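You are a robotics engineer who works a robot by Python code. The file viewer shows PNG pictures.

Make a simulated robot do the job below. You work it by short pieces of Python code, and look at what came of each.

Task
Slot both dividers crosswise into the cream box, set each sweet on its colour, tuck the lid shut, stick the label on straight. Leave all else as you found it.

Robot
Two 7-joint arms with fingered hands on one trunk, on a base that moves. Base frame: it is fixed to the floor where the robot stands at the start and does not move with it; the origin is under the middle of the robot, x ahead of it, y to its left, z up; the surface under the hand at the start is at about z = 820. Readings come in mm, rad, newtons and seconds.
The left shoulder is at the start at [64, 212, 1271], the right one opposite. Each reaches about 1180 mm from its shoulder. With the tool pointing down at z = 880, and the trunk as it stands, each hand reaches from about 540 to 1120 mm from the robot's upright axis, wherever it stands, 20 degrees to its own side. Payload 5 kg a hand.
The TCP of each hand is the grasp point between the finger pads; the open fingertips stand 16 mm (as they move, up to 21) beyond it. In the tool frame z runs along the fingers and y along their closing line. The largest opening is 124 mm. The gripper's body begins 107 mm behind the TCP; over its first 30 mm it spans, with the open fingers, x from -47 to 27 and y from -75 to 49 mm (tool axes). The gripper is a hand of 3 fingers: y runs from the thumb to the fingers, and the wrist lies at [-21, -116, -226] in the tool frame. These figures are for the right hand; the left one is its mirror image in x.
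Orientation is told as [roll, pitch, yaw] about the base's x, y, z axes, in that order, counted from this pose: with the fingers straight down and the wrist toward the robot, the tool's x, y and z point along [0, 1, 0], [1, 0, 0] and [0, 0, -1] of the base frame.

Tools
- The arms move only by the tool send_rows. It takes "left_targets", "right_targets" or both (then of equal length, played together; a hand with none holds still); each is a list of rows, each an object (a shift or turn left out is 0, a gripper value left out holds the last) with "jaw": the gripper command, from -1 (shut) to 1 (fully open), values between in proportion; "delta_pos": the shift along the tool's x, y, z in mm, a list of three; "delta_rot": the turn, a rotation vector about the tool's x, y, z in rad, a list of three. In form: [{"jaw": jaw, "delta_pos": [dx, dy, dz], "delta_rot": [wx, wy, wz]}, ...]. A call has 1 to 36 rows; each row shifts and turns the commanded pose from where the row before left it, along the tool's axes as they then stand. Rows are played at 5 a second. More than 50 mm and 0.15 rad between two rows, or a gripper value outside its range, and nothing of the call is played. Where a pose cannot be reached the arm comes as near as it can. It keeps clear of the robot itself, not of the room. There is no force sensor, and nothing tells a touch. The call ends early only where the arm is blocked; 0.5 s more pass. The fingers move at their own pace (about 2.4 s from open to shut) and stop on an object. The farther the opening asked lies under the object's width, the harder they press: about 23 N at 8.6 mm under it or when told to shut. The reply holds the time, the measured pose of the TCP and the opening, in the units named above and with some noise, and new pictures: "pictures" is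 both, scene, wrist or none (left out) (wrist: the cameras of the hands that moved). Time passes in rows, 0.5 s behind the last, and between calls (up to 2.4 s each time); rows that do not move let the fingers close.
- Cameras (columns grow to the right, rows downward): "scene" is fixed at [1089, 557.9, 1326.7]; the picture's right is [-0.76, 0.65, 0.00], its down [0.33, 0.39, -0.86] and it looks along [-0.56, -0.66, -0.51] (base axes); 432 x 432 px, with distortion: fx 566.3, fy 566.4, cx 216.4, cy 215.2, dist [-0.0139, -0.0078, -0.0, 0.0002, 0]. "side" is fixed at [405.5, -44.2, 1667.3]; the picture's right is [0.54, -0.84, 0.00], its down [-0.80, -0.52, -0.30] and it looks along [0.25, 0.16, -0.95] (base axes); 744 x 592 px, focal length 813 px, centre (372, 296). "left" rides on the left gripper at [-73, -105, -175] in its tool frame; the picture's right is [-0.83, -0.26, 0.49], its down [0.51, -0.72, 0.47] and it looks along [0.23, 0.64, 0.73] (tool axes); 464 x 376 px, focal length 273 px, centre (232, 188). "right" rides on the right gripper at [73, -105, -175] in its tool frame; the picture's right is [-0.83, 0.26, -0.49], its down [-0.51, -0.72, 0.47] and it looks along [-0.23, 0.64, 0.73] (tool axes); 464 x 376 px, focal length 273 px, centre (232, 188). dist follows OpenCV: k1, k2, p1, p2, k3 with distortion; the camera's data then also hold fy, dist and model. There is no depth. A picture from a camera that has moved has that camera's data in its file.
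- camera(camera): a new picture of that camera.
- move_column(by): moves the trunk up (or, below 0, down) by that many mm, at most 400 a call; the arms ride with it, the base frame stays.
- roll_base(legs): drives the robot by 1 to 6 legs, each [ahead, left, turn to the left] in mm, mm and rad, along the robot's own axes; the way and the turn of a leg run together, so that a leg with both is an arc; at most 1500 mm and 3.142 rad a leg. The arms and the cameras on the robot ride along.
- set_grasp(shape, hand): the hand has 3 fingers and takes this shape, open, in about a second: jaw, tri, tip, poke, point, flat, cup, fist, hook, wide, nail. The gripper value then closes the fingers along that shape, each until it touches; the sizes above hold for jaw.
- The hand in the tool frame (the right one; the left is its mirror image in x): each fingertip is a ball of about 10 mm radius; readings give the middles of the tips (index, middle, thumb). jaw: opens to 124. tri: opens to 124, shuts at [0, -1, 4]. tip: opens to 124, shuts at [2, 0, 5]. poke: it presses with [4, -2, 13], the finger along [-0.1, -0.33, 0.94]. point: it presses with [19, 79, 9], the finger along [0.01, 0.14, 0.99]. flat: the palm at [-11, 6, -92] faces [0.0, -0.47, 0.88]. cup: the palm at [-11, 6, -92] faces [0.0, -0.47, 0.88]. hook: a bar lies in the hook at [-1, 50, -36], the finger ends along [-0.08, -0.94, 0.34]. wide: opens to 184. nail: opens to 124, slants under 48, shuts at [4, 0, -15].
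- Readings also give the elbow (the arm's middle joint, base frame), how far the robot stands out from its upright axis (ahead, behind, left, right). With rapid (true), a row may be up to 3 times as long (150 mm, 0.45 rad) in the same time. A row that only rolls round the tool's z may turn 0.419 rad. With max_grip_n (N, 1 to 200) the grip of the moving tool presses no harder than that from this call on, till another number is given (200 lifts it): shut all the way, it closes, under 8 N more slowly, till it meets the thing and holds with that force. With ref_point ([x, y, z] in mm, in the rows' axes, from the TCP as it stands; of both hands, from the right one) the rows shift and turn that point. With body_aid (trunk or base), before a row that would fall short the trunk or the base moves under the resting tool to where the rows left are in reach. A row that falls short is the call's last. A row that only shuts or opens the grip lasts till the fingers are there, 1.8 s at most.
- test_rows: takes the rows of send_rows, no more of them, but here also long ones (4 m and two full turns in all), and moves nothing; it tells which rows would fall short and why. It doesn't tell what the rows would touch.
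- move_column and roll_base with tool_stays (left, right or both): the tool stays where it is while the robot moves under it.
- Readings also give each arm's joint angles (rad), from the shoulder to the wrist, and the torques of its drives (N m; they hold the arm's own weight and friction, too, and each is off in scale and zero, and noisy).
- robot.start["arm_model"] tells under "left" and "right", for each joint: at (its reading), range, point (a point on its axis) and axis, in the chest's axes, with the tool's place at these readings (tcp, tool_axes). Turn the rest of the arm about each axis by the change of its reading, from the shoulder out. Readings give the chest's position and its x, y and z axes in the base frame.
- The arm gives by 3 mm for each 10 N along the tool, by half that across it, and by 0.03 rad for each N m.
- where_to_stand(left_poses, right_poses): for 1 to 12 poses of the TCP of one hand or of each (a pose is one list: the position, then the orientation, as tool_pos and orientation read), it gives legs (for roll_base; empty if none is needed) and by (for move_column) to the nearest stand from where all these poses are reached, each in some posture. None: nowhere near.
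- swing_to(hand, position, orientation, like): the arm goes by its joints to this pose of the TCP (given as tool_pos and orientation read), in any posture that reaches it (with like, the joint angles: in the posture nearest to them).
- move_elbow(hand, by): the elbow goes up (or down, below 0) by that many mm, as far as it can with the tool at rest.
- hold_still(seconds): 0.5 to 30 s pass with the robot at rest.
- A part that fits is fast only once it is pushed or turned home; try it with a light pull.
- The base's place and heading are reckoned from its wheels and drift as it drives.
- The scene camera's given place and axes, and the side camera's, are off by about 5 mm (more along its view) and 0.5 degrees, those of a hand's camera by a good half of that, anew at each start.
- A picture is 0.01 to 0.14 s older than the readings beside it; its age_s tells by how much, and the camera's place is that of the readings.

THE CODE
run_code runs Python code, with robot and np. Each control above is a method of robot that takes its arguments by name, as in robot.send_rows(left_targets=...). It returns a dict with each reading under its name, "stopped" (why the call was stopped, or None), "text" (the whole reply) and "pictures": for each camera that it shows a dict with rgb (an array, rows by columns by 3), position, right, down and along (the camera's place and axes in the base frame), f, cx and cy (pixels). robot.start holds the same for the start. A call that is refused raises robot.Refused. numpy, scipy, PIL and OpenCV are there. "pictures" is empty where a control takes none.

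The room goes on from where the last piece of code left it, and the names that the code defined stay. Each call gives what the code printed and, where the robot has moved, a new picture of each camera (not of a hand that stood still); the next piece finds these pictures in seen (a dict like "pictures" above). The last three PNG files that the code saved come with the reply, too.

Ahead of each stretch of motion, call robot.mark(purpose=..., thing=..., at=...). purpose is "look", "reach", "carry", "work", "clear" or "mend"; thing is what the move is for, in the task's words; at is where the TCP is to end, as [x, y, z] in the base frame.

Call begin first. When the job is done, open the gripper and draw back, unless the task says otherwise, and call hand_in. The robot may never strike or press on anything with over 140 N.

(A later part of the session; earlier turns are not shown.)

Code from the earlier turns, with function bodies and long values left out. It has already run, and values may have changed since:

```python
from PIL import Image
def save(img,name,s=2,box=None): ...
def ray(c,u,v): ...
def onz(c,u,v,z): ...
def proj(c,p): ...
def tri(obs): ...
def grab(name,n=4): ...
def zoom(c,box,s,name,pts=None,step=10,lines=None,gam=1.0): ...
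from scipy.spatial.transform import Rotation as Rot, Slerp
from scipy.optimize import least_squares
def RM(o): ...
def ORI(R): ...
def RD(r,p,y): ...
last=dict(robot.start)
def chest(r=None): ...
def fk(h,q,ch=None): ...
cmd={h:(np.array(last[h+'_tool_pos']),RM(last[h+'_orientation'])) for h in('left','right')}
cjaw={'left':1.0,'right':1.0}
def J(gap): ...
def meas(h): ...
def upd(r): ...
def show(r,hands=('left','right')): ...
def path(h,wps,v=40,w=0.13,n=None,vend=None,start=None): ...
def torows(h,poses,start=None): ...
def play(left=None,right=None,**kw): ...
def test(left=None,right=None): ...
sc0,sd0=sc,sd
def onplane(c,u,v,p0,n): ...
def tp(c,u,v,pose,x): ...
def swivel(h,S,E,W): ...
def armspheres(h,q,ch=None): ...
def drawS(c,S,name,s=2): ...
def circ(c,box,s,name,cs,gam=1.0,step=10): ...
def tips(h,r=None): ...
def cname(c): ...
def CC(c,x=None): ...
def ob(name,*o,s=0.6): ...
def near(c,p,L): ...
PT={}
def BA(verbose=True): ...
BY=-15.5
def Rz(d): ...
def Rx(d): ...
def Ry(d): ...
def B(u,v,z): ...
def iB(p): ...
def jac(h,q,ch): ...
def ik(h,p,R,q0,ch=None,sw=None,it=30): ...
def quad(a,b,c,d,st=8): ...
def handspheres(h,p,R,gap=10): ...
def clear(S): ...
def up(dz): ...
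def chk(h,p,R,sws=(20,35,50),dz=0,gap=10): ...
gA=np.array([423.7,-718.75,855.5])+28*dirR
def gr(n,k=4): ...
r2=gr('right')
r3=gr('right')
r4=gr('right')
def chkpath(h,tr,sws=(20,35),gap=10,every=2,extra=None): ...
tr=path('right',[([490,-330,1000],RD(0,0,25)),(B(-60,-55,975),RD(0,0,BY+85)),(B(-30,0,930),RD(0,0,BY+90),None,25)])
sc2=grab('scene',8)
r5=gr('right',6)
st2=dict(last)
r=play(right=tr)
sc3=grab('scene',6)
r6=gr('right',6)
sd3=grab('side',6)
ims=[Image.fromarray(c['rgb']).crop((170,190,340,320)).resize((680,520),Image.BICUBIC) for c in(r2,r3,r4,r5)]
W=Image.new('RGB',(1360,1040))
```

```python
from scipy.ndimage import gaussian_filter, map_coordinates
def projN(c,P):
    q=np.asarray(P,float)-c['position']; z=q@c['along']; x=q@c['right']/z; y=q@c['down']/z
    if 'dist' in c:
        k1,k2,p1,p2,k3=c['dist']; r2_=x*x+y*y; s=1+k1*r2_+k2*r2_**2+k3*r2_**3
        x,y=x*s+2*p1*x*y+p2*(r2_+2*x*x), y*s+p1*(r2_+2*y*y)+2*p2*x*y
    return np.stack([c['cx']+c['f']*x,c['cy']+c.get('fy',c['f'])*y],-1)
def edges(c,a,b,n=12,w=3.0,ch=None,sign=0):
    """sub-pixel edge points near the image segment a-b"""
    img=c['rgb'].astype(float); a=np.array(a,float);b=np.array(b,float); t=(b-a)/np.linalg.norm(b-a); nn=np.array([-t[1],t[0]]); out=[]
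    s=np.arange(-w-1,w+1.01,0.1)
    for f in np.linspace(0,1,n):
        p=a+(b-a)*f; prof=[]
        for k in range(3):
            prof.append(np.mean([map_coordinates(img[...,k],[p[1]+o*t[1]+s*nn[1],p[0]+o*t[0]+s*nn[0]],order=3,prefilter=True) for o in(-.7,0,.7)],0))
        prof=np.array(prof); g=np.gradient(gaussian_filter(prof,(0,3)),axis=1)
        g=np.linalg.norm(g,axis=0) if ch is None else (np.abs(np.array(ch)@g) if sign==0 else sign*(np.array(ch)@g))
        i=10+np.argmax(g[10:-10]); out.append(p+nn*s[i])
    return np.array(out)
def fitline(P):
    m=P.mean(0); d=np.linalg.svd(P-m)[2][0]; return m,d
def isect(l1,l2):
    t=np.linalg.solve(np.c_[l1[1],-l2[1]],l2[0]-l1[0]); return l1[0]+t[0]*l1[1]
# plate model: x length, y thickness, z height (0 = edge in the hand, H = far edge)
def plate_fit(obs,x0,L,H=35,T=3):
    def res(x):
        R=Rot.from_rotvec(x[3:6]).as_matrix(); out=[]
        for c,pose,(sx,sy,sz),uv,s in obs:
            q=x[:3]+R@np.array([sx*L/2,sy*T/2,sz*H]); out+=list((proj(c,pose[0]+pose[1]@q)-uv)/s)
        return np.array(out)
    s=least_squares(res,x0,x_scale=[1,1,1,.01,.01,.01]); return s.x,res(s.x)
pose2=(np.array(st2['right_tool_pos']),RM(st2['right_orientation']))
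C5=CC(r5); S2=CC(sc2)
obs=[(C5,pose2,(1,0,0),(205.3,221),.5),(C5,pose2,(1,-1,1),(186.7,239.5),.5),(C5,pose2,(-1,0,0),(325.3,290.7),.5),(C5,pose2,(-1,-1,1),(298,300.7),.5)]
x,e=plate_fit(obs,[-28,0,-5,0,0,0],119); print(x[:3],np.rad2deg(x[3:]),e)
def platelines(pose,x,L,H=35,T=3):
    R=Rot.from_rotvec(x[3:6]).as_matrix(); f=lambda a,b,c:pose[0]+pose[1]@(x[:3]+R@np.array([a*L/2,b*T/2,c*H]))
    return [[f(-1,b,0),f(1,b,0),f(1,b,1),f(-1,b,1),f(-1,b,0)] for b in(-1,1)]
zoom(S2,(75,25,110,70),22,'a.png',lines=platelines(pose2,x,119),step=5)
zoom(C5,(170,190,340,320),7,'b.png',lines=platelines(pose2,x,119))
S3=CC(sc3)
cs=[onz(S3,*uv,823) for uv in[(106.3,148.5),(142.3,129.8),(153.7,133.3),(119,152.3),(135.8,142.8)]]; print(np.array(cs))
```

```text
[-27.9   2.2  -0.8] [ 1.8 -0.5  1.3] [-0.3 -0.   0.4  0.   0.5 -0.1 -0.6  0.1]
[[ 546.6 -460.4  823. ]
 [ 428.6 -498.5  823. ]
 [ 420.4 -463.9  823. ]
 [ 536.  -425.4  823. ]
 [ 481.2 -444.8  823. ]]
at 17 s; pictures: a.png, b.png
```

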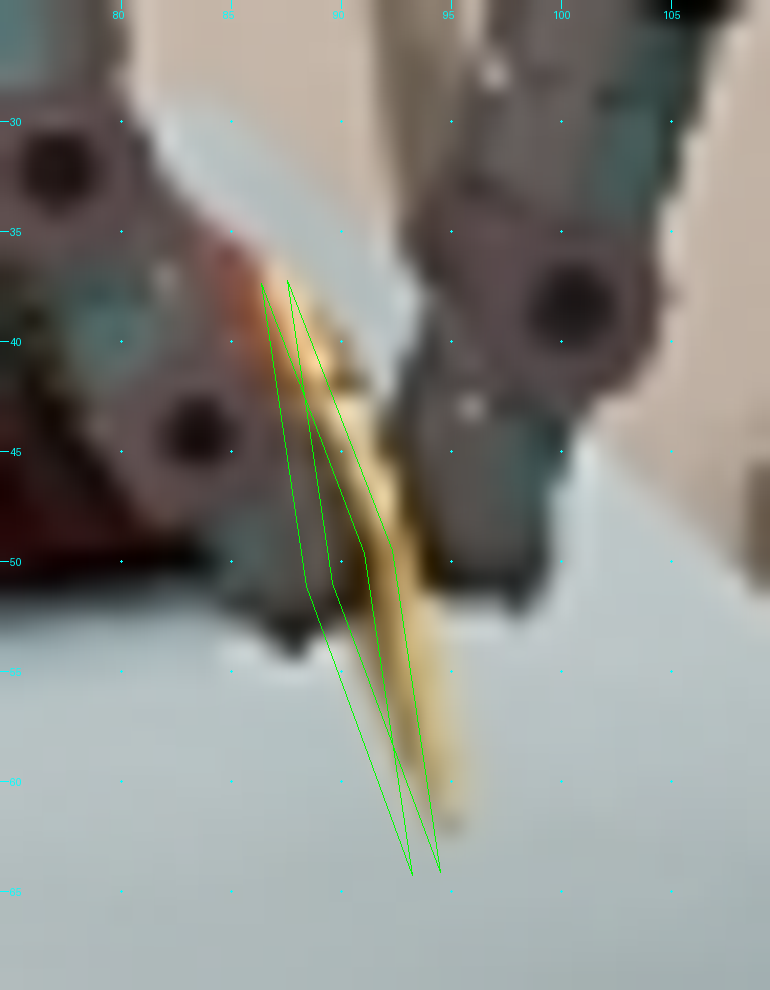

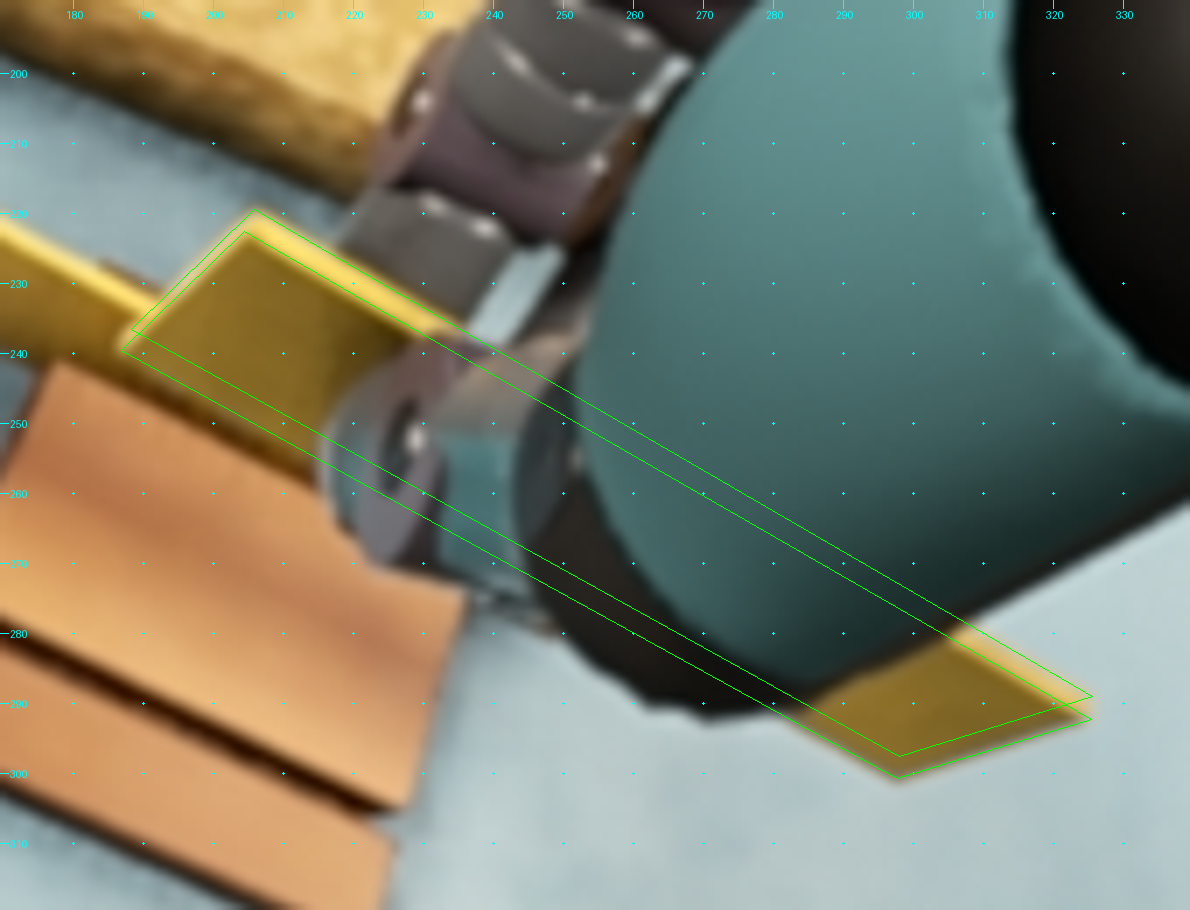

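```python
cen=np.mean(cs[:4],0); yawN=-72.5
xN=Rz(yawN)@np.array([0,1,0.])
gN=cen+20*xN-4*xN; gN[2]=905
robot.mark(purpose='mend',thing='dropped short divider',at=gN.tolist())
r=upd(robot.set_grasp(shape='nail',hand='right')); cjaw['right']=1; show(r,('right',))
tr=path('right',[(B(-70,-70,985),RD(0,0,50),J(90)),([510,-300,985],RD(0,0,-40),J(45)),(gN,RD(0,0,yawN),J(45))])
print(len(tr));test(right=tr);chkpath('right',tr,gap=90)
```

```text
t 17.6 stopped None
right [610.8, 70.6, 933.3] [-0.2 -0.3 74.7] gap 115.8 err [0.4 2.1 3.3] elbow [270.3, -295.3, 990.0] q [0.661, 0.215, -0.588, 1.719, 0.869, -1.482, -0.546] tips [[1.2, 67.7, 3.9], [-12.2, -6.4, -54.3], [1.2, -66.1, 3.8]]
22
every row is in reach
right fingertips at the last pose, as now bent (base frame): [[520.0, -520.0, 901.0], [485.0, -455.0, 961.0], [477.0, -388.0, 903.0]]
right sw 20 arm {'disp': 76, 'lid': 63} e 0.0
right sw 35 arm {'lid': 63} e 0.0
right hand {'walls': 47, 'basket2': 37}
at 18 s; pictures: scene, right, side
```

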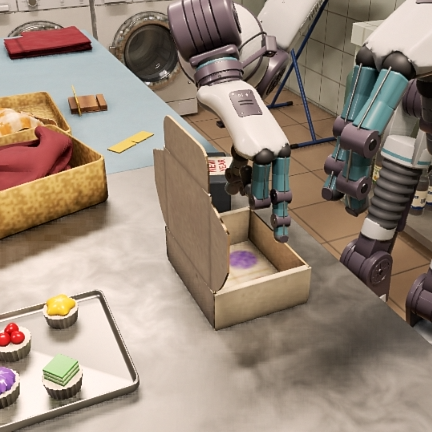

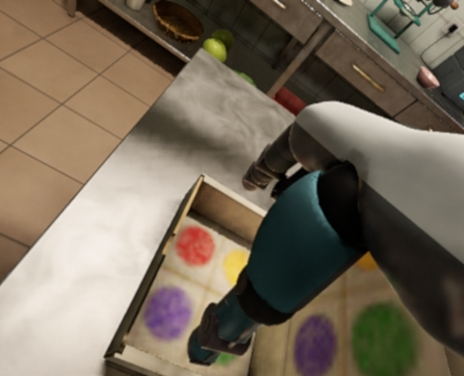

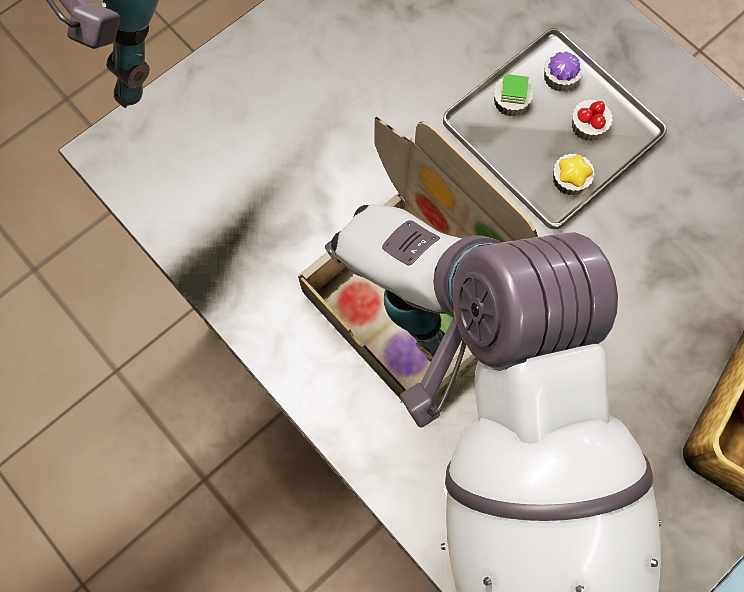

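```python
r=play(right=tr)
r7=gr('right',6); sc4=grab('scene',6)
circ(CC(r7),(120,170,340,360),6,'a.png',[(t,9) for t in tips('right')],gam=0.8)
zoom(CC(sc4),(85,60,185,170),10,'b.png')
```

```text
t 24.8 stopped None
right [499.4, -458.5, 905.4] [  0.3   0.3 -72.5] gap 45.3 err [ 1.2 -1.3  0.4] elbow [54.7, -344.6, 916.7] q [0.154, 0.272, 0.154, 2.093, -0.323, -1.861, 0.997] tips [[3.6, 32.0, -15.3], [-13.2, -4.0, -56.9], [2.4, -32.2, -17.1]]
at 25 s; pictures: scene, right, side, a.png, b.png
```

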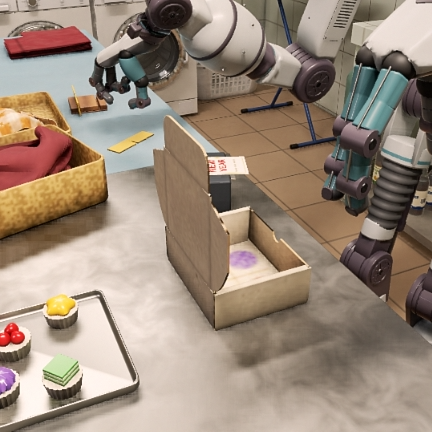

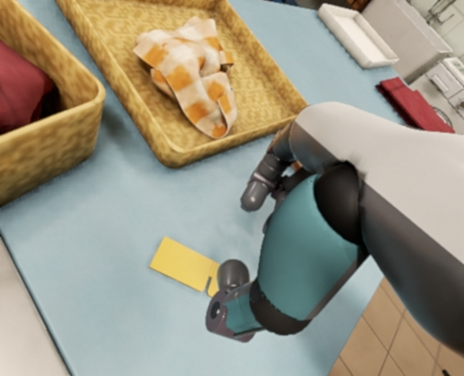

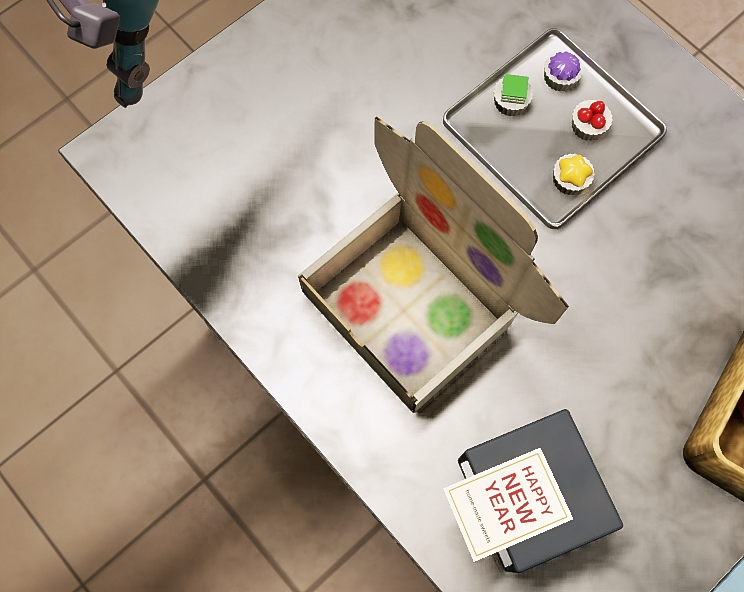

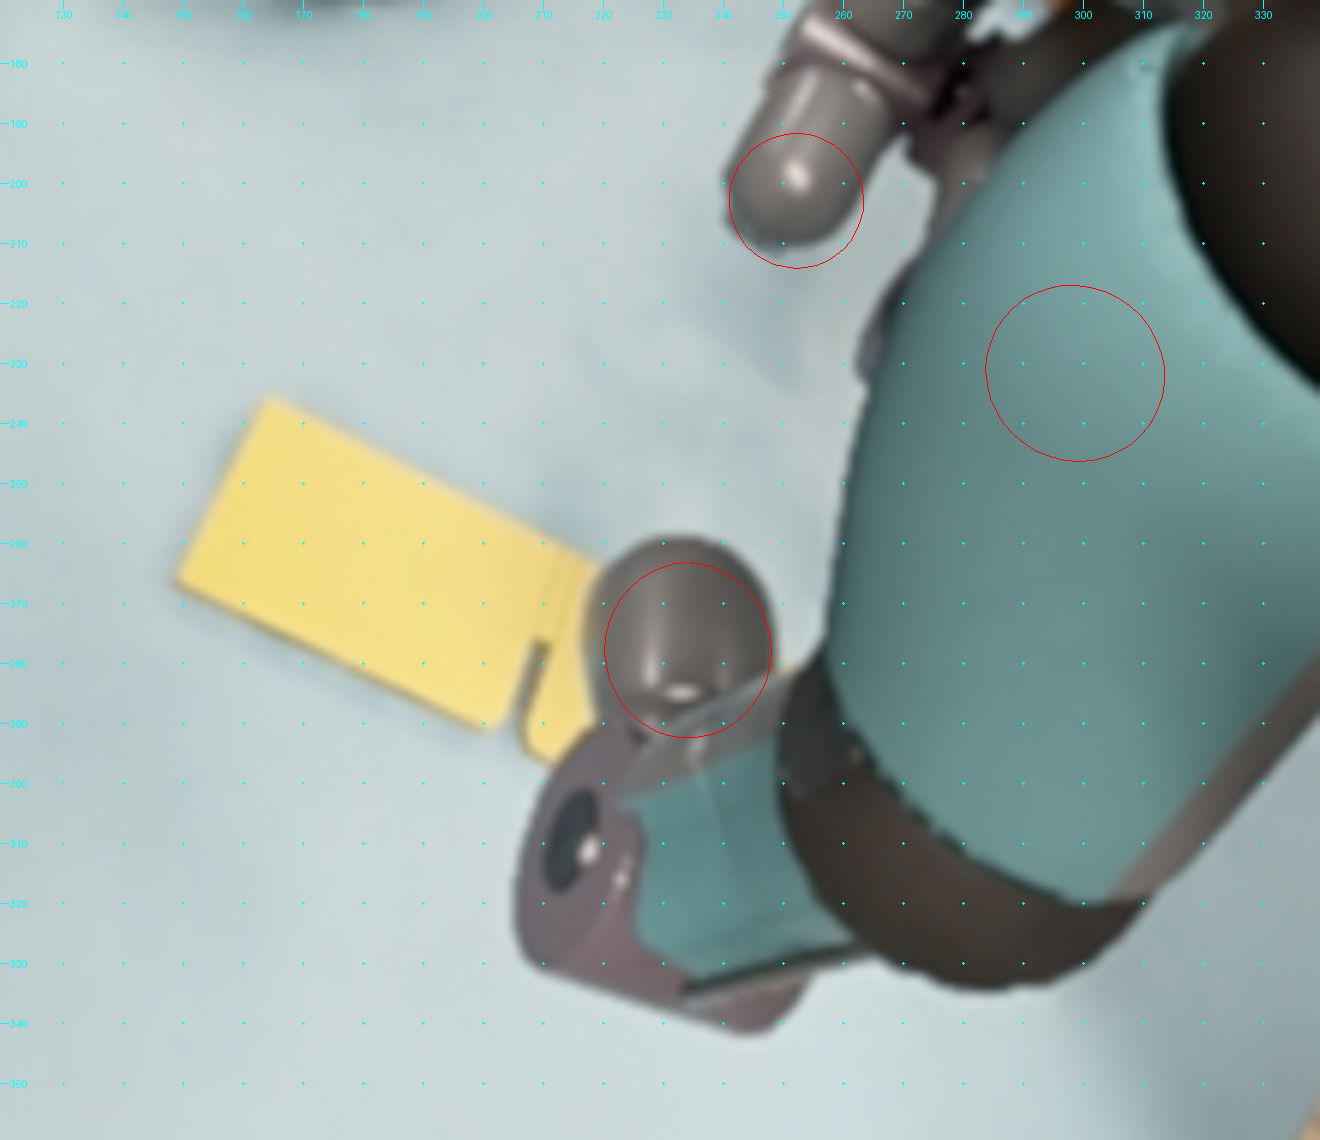

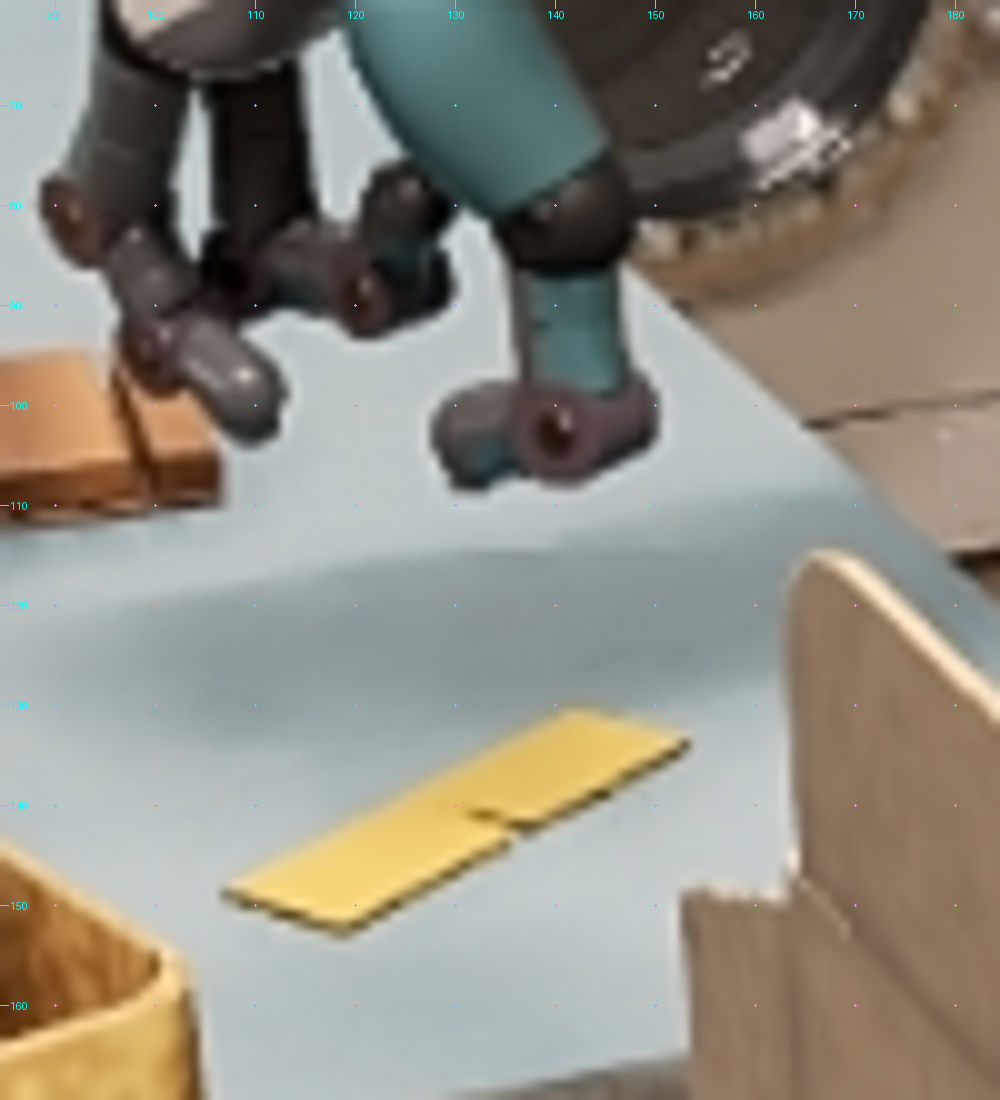

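```python
ob('f1',(r7,164.2,235.2),(sc4,106.5,148.6),s=.5);ob('f2',(r7,148.5,265.8),(sc4,119,152.3),s=.5);ob('fs',(r7,209.8,276),(sc4,131,140.3),s=.7)
ob('LF top',(r6,201.8,172.5),s=.8); ob('purple spot',(r6,167.5,313),s=1.5); ob('red spot',(r6,195,245),(sd0,358.5,302.5),s=1); ob('cross',(r6,207,289),(sd0,403,311),s=1)
ob('notchL',(r6,173.5,233.5),(sd0,349,329.7),(sc0,280.3,238.3),s=1);ob('notchR',(r6,163.3,254.3),(sd0,363,345.3),(sc0,272.5,230.3),s=1)
BA(False)
for k in['f1','f2','fs']: print(k,PT[k])
for k in['LF top','RF top','LB top','RB top','purple spot','red spot','cross','notchL','notchR']: print(k,iB(PT[k]))
C7=CC(r7);S4=CC(sc4);pm,Rm=meas('right')
zt=np.mean([PT[k][2] for k in('f1','f2','fs')])
e1=edges(C7,(167,236.8),(215,261.8),ch=[1,0,-1]); e2=edges(C7,(152,267.5),(198,290.5),ch=[1,1,0],w=1.5)
for e in(e1,e2):
    P=np.array([Rm.T@(onz(C7,*uv,zt)-pm) for uv in e]); print(np.polyfit(P[:,0],P[:,1],1).round(4).tolist())
for uv in[(164.2,235.2),(148.5,265.8),(209.8,276),(201,291.8),(207.3,294.5)]: print(Rm.T@(onz(C7,*uv,zt)-pm))
print('nail idx',Rm.T@(tri([(C7,243.5,209.5),(S4,109.5,103.5)])[0]-pm),'thumb',tp(S4,131.5,108.3,(pm,Rm),2.4))
```

```text
scene [ 4.4 -0.9  4.9] [-0.02, -0.52, -0.05]
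side [-0.3 -4.5 -5.2] [-0.11, 0.21, 0.23]
left [ 3.1 -2.9  1. ] [-0.29, 0.14, 0.39]
right [-1.8 -0.5  2.2] [-0.05, -0.04, -0.15]
rms 0.45996693634481456
  big ('known', 'right', array([-0.6, -1.3]), 0.6)
f1 [ 545.2 -464.   820.7]
f2 [ 535.  -431.5  820.3]
fs [ 482.9 -465.9  822.1]
LF top [-71.1  89.3 878.7]
RF top [-71.7 -89.1 879.4]
LB top [ 69.5  88.8 878.5]
RB top [ 70.3 -89.4 877.9]
purple spot [-32.3 -37.1 821.2]
red spot [-33.6  38.6 824.6]
cross [ -4.4  -1.6 828.3]
notchL [-69.9  11.1 877.8]
notchR [-70.  -10.8 878.6]
[-0.0088, 19.6812]
[-0.0085, -14.485]
[41.6 19.4 84.5]
[ 41.8 -14.7  84.7]
[-18.6   3.2  84.3]
[-15.2 -15.   84.4]
[-22.3 -14.7  84.3]
nail idx [ 3.9 31.2 -3.4] thumb [  2.4 -28.1  -3.6]
at 25 s; pictures: none, as the robot has not moved
```

```python
tgt=pm+Rm@np.array([0,2.5,0]); tgt[2]=813.0
off=cmd['right'][0]-pm; off[2]=0
robot.mark(purpose='mend',thing='dropped short divider',at=tgt.tolist())
tq0=np.array(last['right_joint torques'])
r=play(right=path('right',[(tgt+off*0.5+[0,0,14],RD(0,0,yawN+0.4),None,25),(tgt+off*0.5,None,None,6)]))
print(tgt,tq0,last['right_joint torques'])
r8=gr('right',6); sc5=grab('scene',6)
zoom(CC(r8),(160,160,340,340),6,'a.png',gam=0.8)
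zoom(CC(sc5),(95,105,170,165),14,'b.png')
```

```text
t 26.4 stopped None
right [499.6, -458.8, 815.6] [  0.1   0.1 -71.9] gap 45.6 err [0.1 1.5 2.6] elbow [20.3, -332.0, 916.2] q [0.079, 0.248, 0.134, 1.958, -0.333, -1.667, 1.082] tips [[3.6, 32.0, -15.3], [-13.2, -4.0, -56.9], [2.4, -32.2, -17.1]]
[ 500.2 -460.9  813. ] [19.1 11.2  1.8 11.8 -0.4  1.1  0.4] [15.36, 8.8, 1.42, 10.61, 0.06, 0.66, 0.33]
at 26 s; pictures: scene, right, side, a.png, b.png
```

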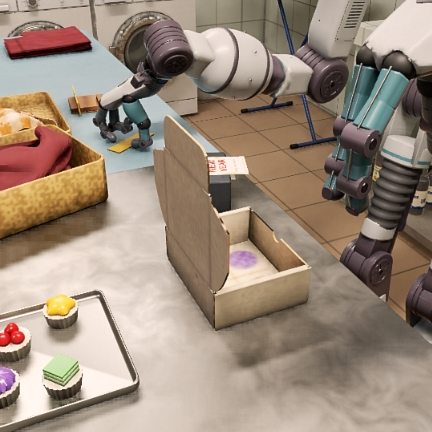

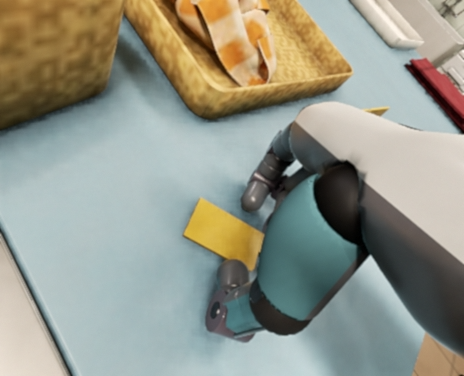

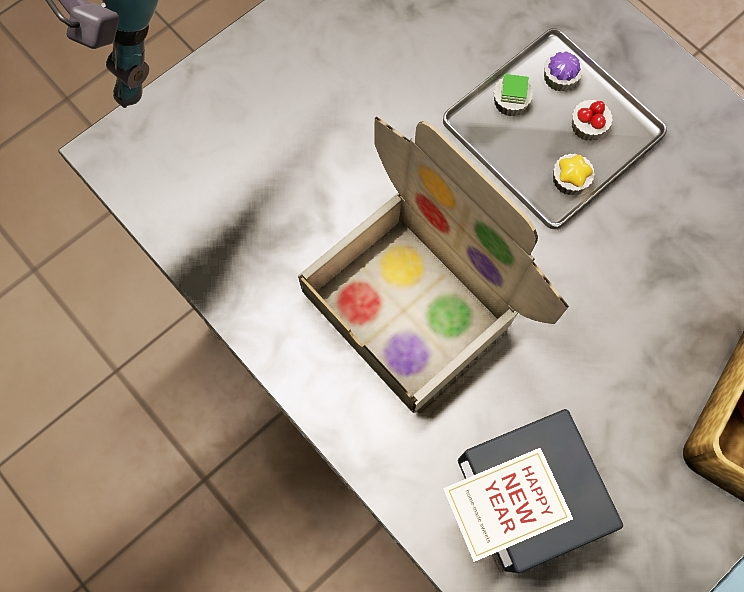

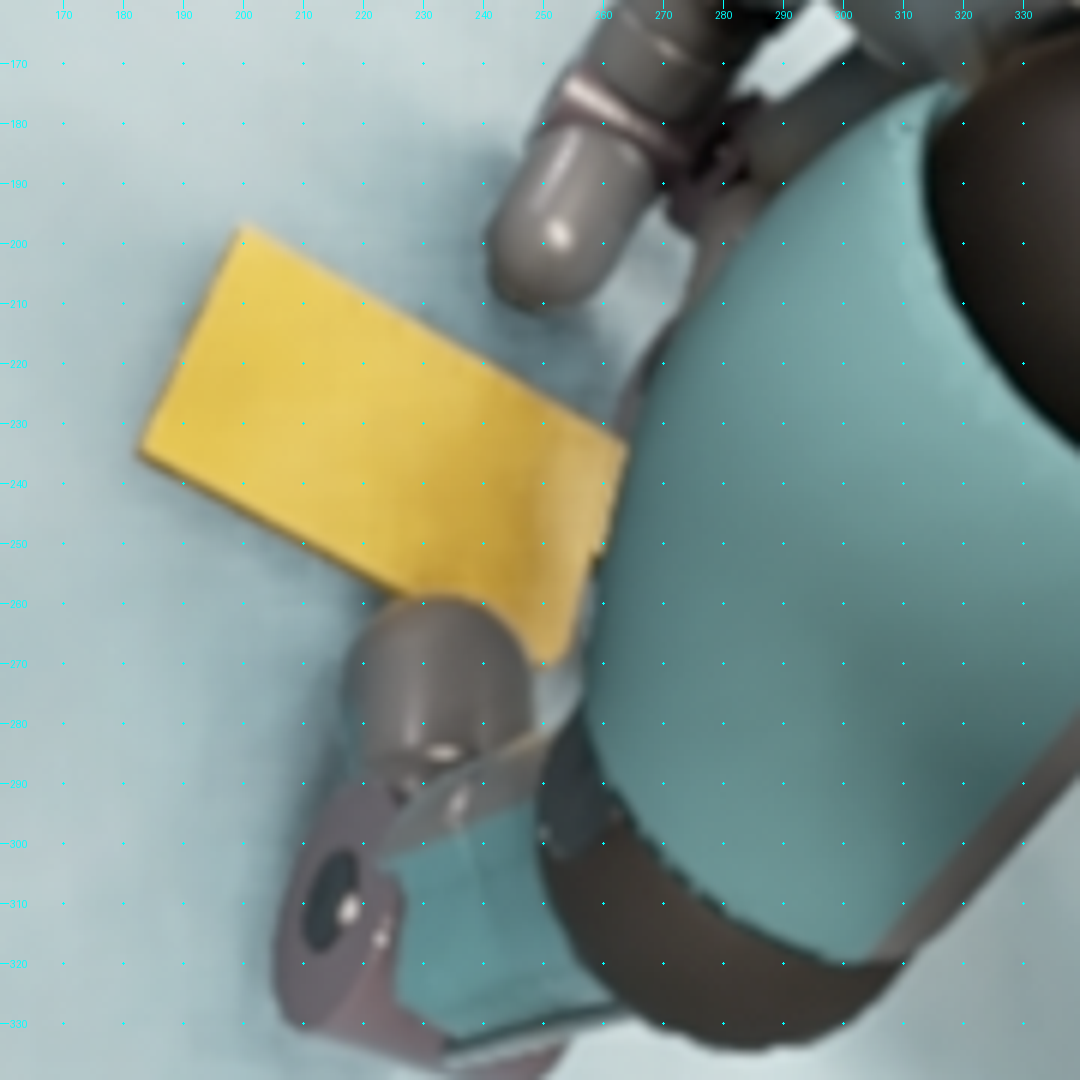

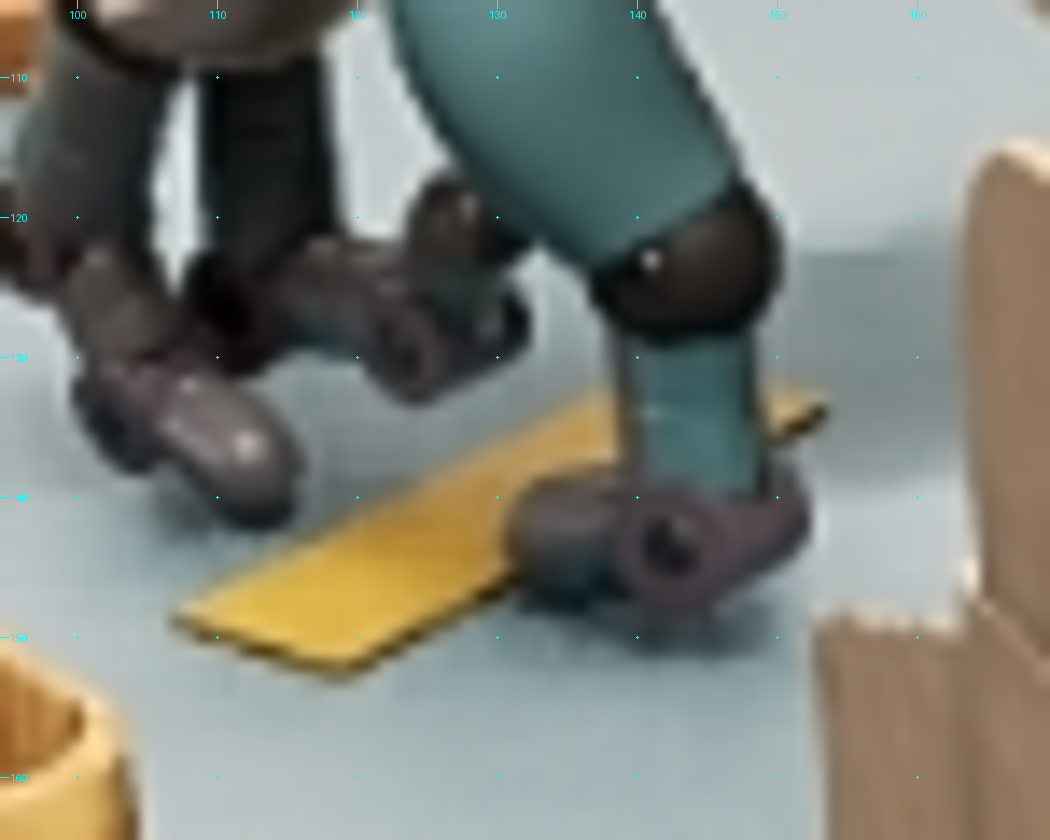

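```python
ob('f1',(r8,199.8,196.3),s=.5);ob('f2',(r8,182.3,234.3),s=.5)
BA(False); pm,Rm=meas('right')
for k in['f1','f2','fs']: print(k,PT[k],Rm.T@(PT[k]-pm))
print(tri([(CC(r7),164.2,235.2),(CC(r8),199.8,196.3)]),tri([(CC(r7),148.5,265.8),(CC(r8),182.3,234.3)]))
d=np.abs(r8['rgb'].astype(int)-r7['rgb']).astype(np.uint8)
W=Image.new('RGB',(1400,900))
for i,c in enumerate((r7,r8)): W.paste(Image.fromarray(c['rgb']).crop((200,180,270,270)).resize((700,900),Image.BICUBIC),(700*i,0))
W.save('a.png')
```

```text
scene [ 4.3 -1.   4.8] [-0.03, -0.52, -0.05]
side [-0.3 -4.6 -5.2] [-0.11, 0.21, 0.24]
left [ 3.1 -3.   1. ] [-0.3, 0.14, 0.39]
right [-1.8 -0.8  2.1] [-0.11, -0.04, -0.15]
rms 0.4574638090073729
  big ('known', 'right', array([-0.6, -1.3]), 0.6)
f1 [ 545.2 -464.1  820.2] [41.7 19.2 -4.6]
f2 [ 534.6 -431.3  819.5] [ 41.8 -15.2  -3.9]
fs [ 482.8 -466.   821.7] [-18.2   1.6  -6.2]
(array([ 545.3, -465. ,  818.8]), [0.1, 0.1]) (array([ 534.8, -433.1,  816. ]), [0.4, 0.4])
at 26 s; pictures: a.png
```

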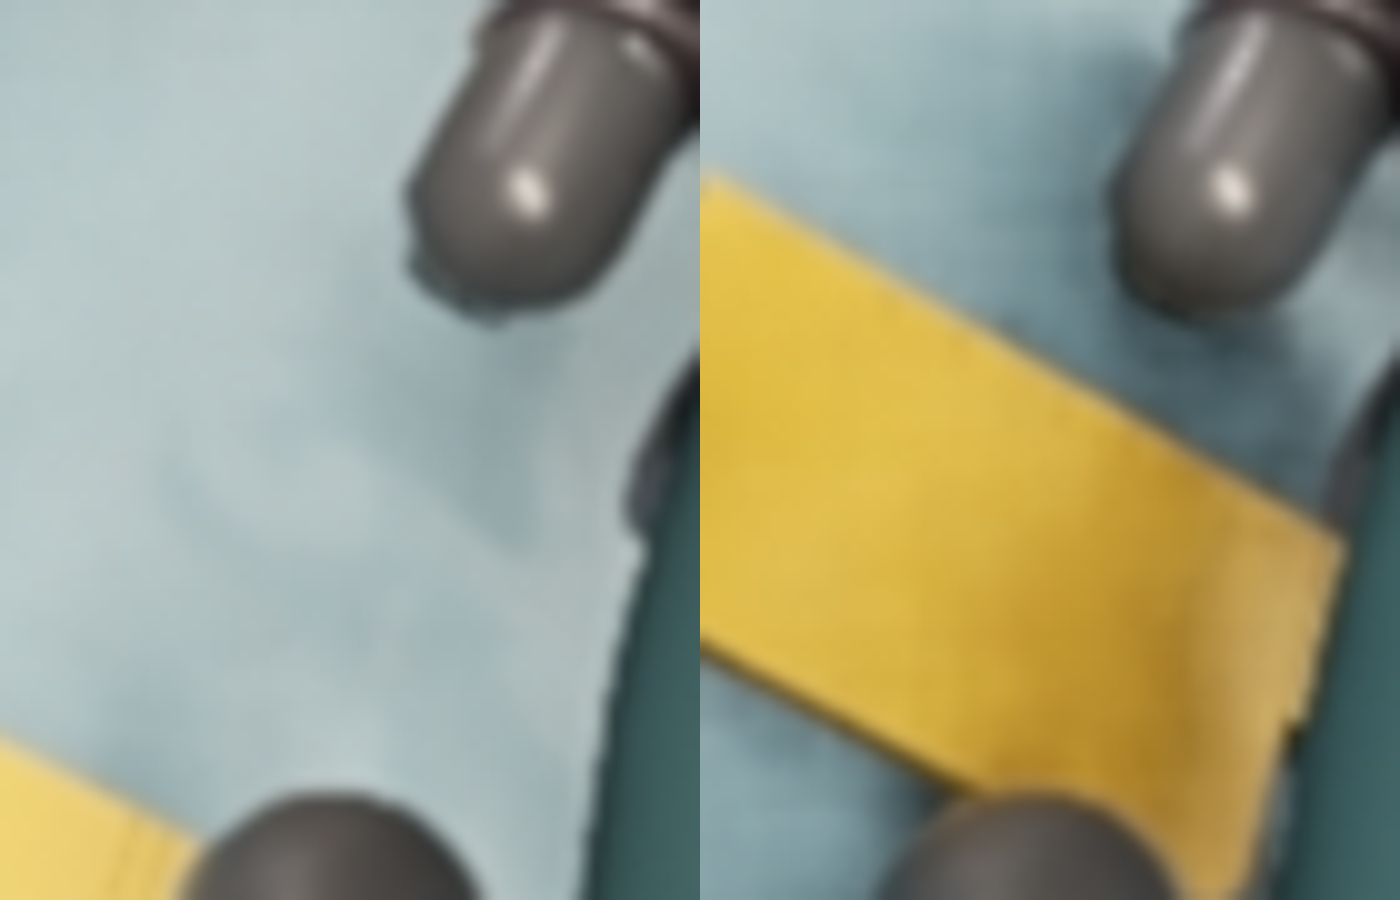

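```python
p,R=cmd['right']
r=play(right=path('right',[(p+Rm@np.array([0,1.5,3.5]),None,None,3)]))
print(last['right_joint torques'])
r9=gr('right',4)
W=Image.new('RGB',(1400,900))
for i,c in enumerate((r8,r9)): W.paste(Image.fromarray(c['rgb']).crop((170,180,275,315)).resize((700,900),Image.BICUBIC),(700*i,0))
W.save('a.png')
```

```text
t 27.3 stopped None
right [500.5, -460.1, 814.4] [  0.3  -0.3 -72. ] gap 45.1 err [0.5 1.6 4.9] elbow [17.5, -333.8, 914.6] q [0.075, 0.248, 0.136, 1.955, -0.339, -1.658, 1.086] tips [[4.1, 30.5, -16.7], [-13.2, -4.0, -56.9], [2.6, -34.1, -16.9]]
[12.77, 7.71, 0.27, 8.17, 0.78, 0.45, 0.18]
at 27 s; pictures: scene, side, a.png
```

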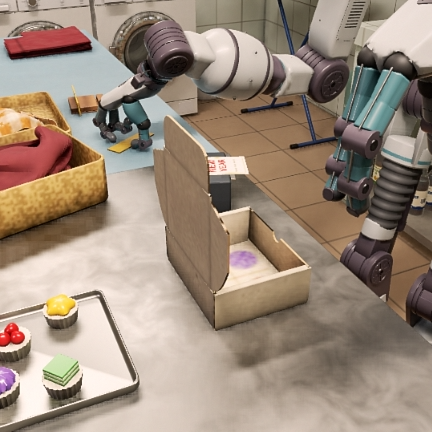

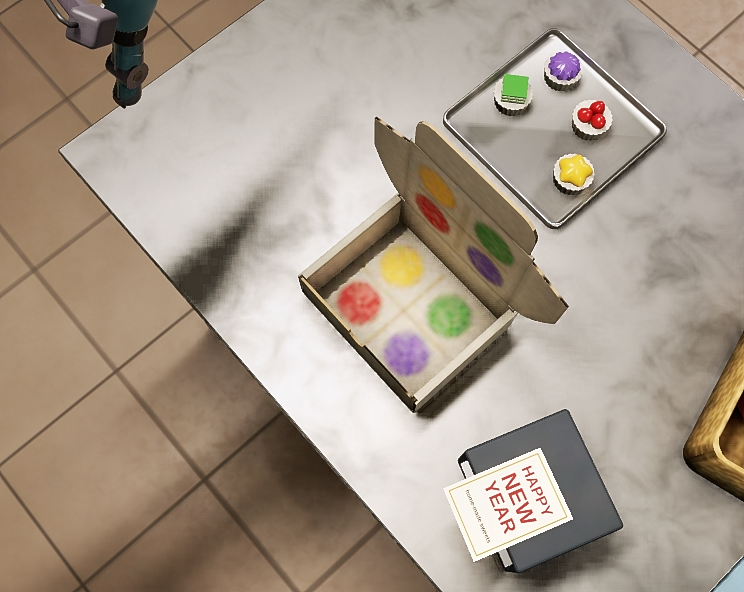

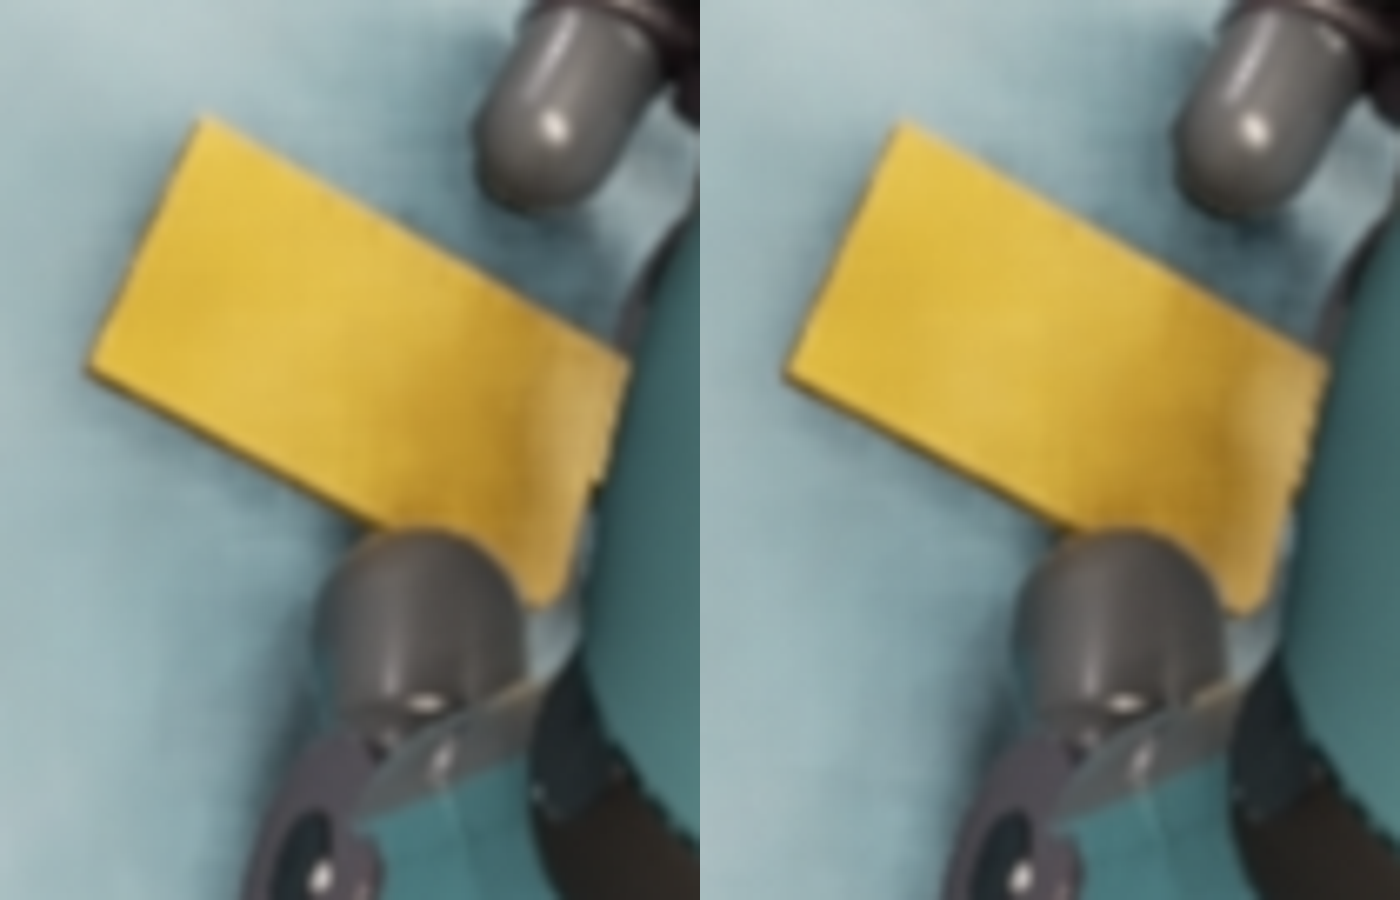

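```python
p,R=cmd['right']; p=p+[0,0,1.5]
r=play(right=[(p,R,-1)]*4,max_grip_n=5)
print(last['right_joint torques'])
r10=gr('right',4); sc6=grab('scene')
zoom(CC(r10),(160,160,340,340),6,'a.png',gam=0.8)
zoom(CC(sc6),(95,105,170,165),14,'b.png')
```

```text
t 28.6 stopped None
right [500.4, -460.4, 814.8] [  0.2   0.  -72. ] gap 30.0 err [0.4 1.3 3.8] elbow [19.6, -331.4, 914.6] q [0.077, 0.248, 0.138, 1.955, -0.333, -1.66, 1.084] tips [[5.3, 23.1, -15.9], [-12.8, -4.1, -58.2], [2.7, -26.0, -16.8]]
[14.16, 7.08, 0.4, 9.2, 0.83, 0.36, 0.16]
at 29 s; pictures: scene, right, side, a.png, b.png
```

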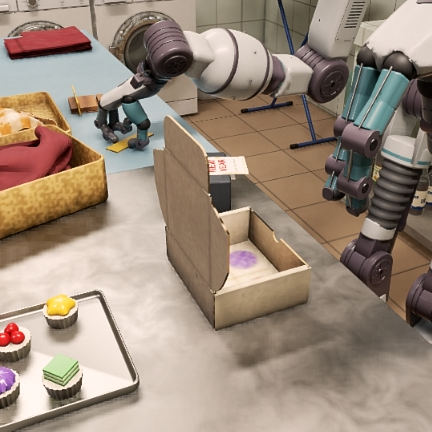

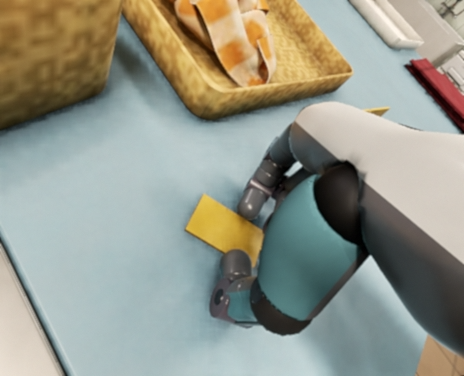

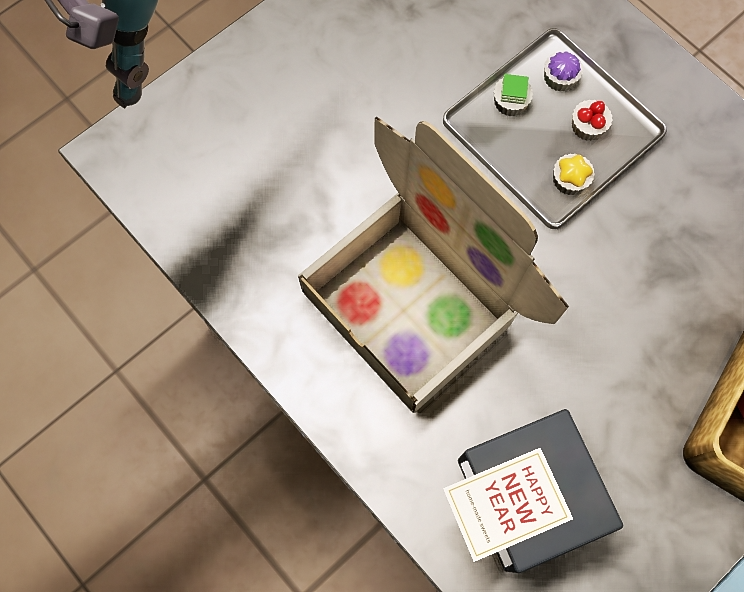

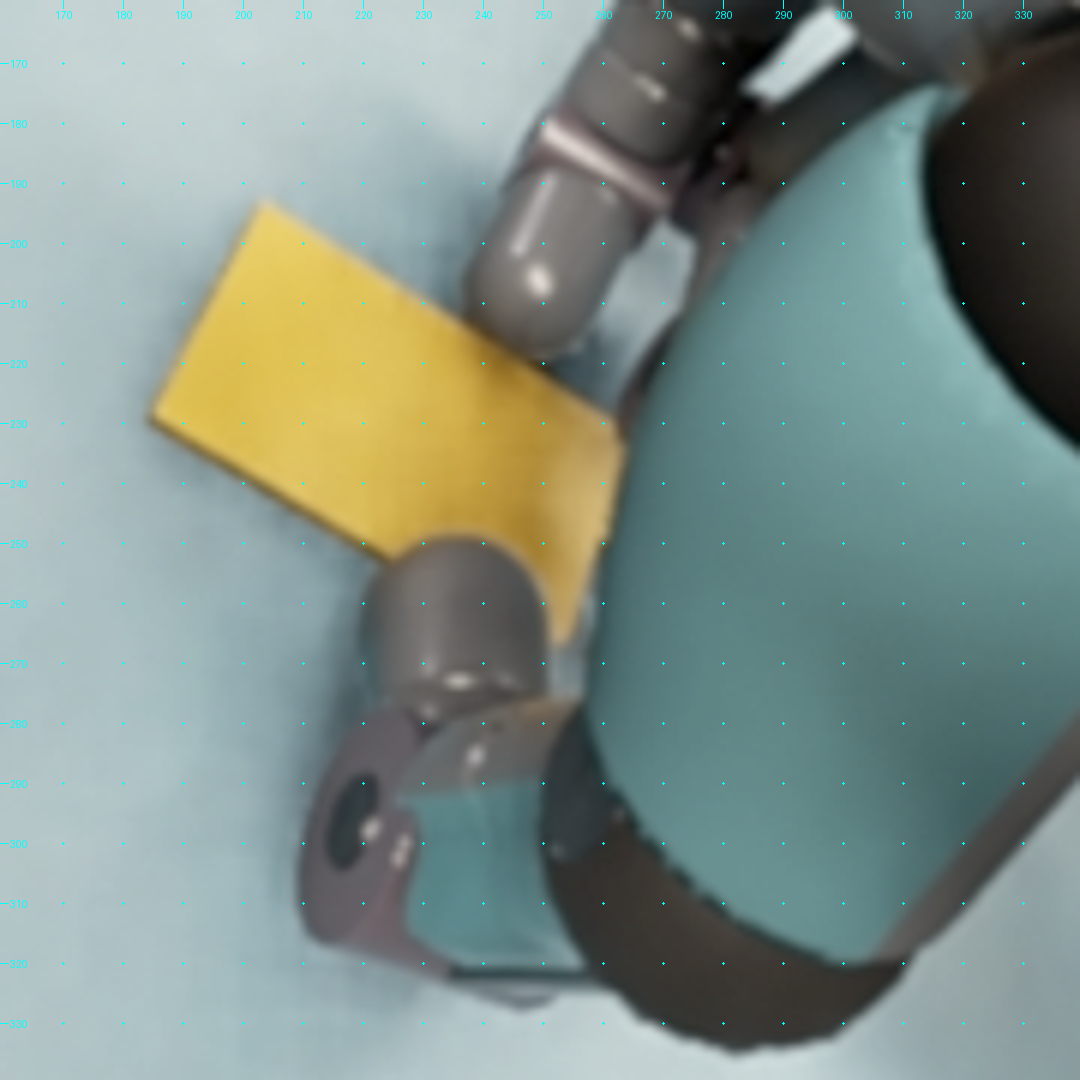

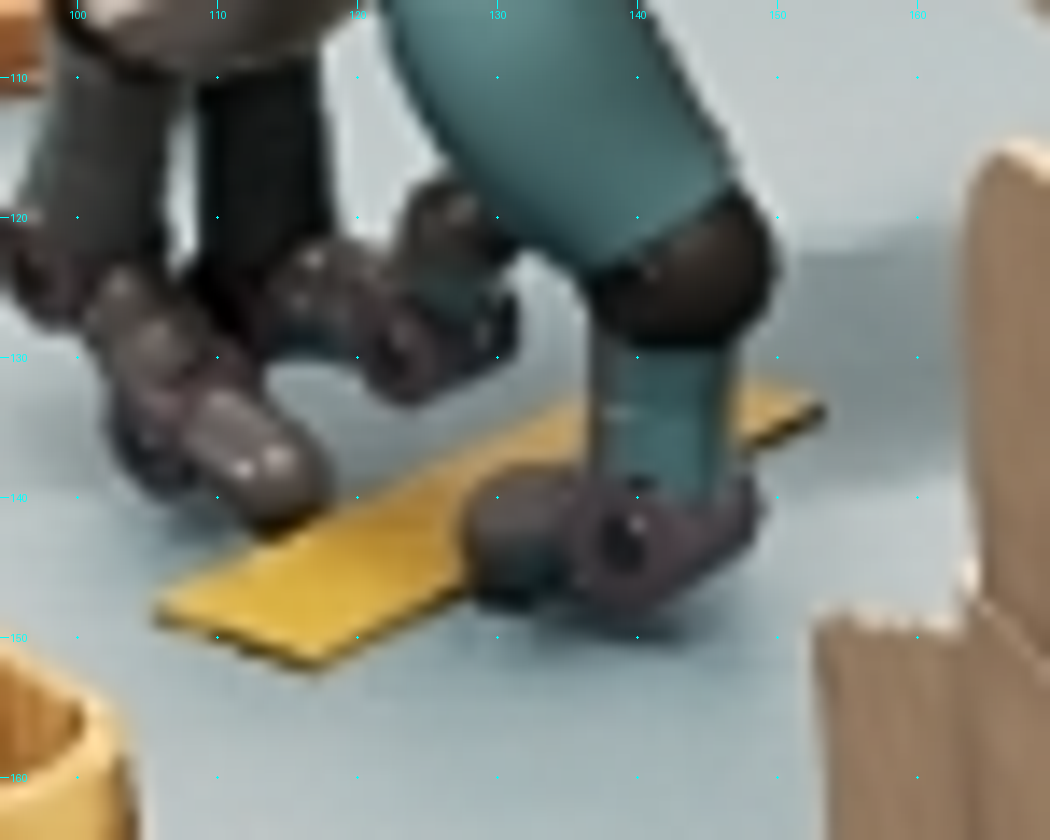

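```python
p,R=cmd['right']
robot.mark(purpose='mend',thing='dropped short divider',at=(p+[0,0,48]).tolist())
r=play(right=[(p+[0,0,8*i],R,-1) for i in range(1,7)])
r11=gr('right',4); sc7=grab('scene')
zoom(CC(r11),(160,160,340,340),6,'a.png',gam=0.8)
zoom(CC(sc7),(90,85,170,165),13,'b.png')
```

```text
t 30.3 stopped None
right [500.5, -459.0, 859.0] [ -0.1   0.2 -72. ] gap 27.6 err [0.5 2.7 0. ] elbow [34.5, -339.4, 915.6] q [0.112, 0.264, 0.145, 2.026, -0.319, -1.759, 1.04] tips [[5.4, 23.4, -13.7], [-13.5, -4.2, -68.2], [2.4, -25.1, -16.9]]
at 30 s; pictures: scene, right, side, a.png, b.png
```

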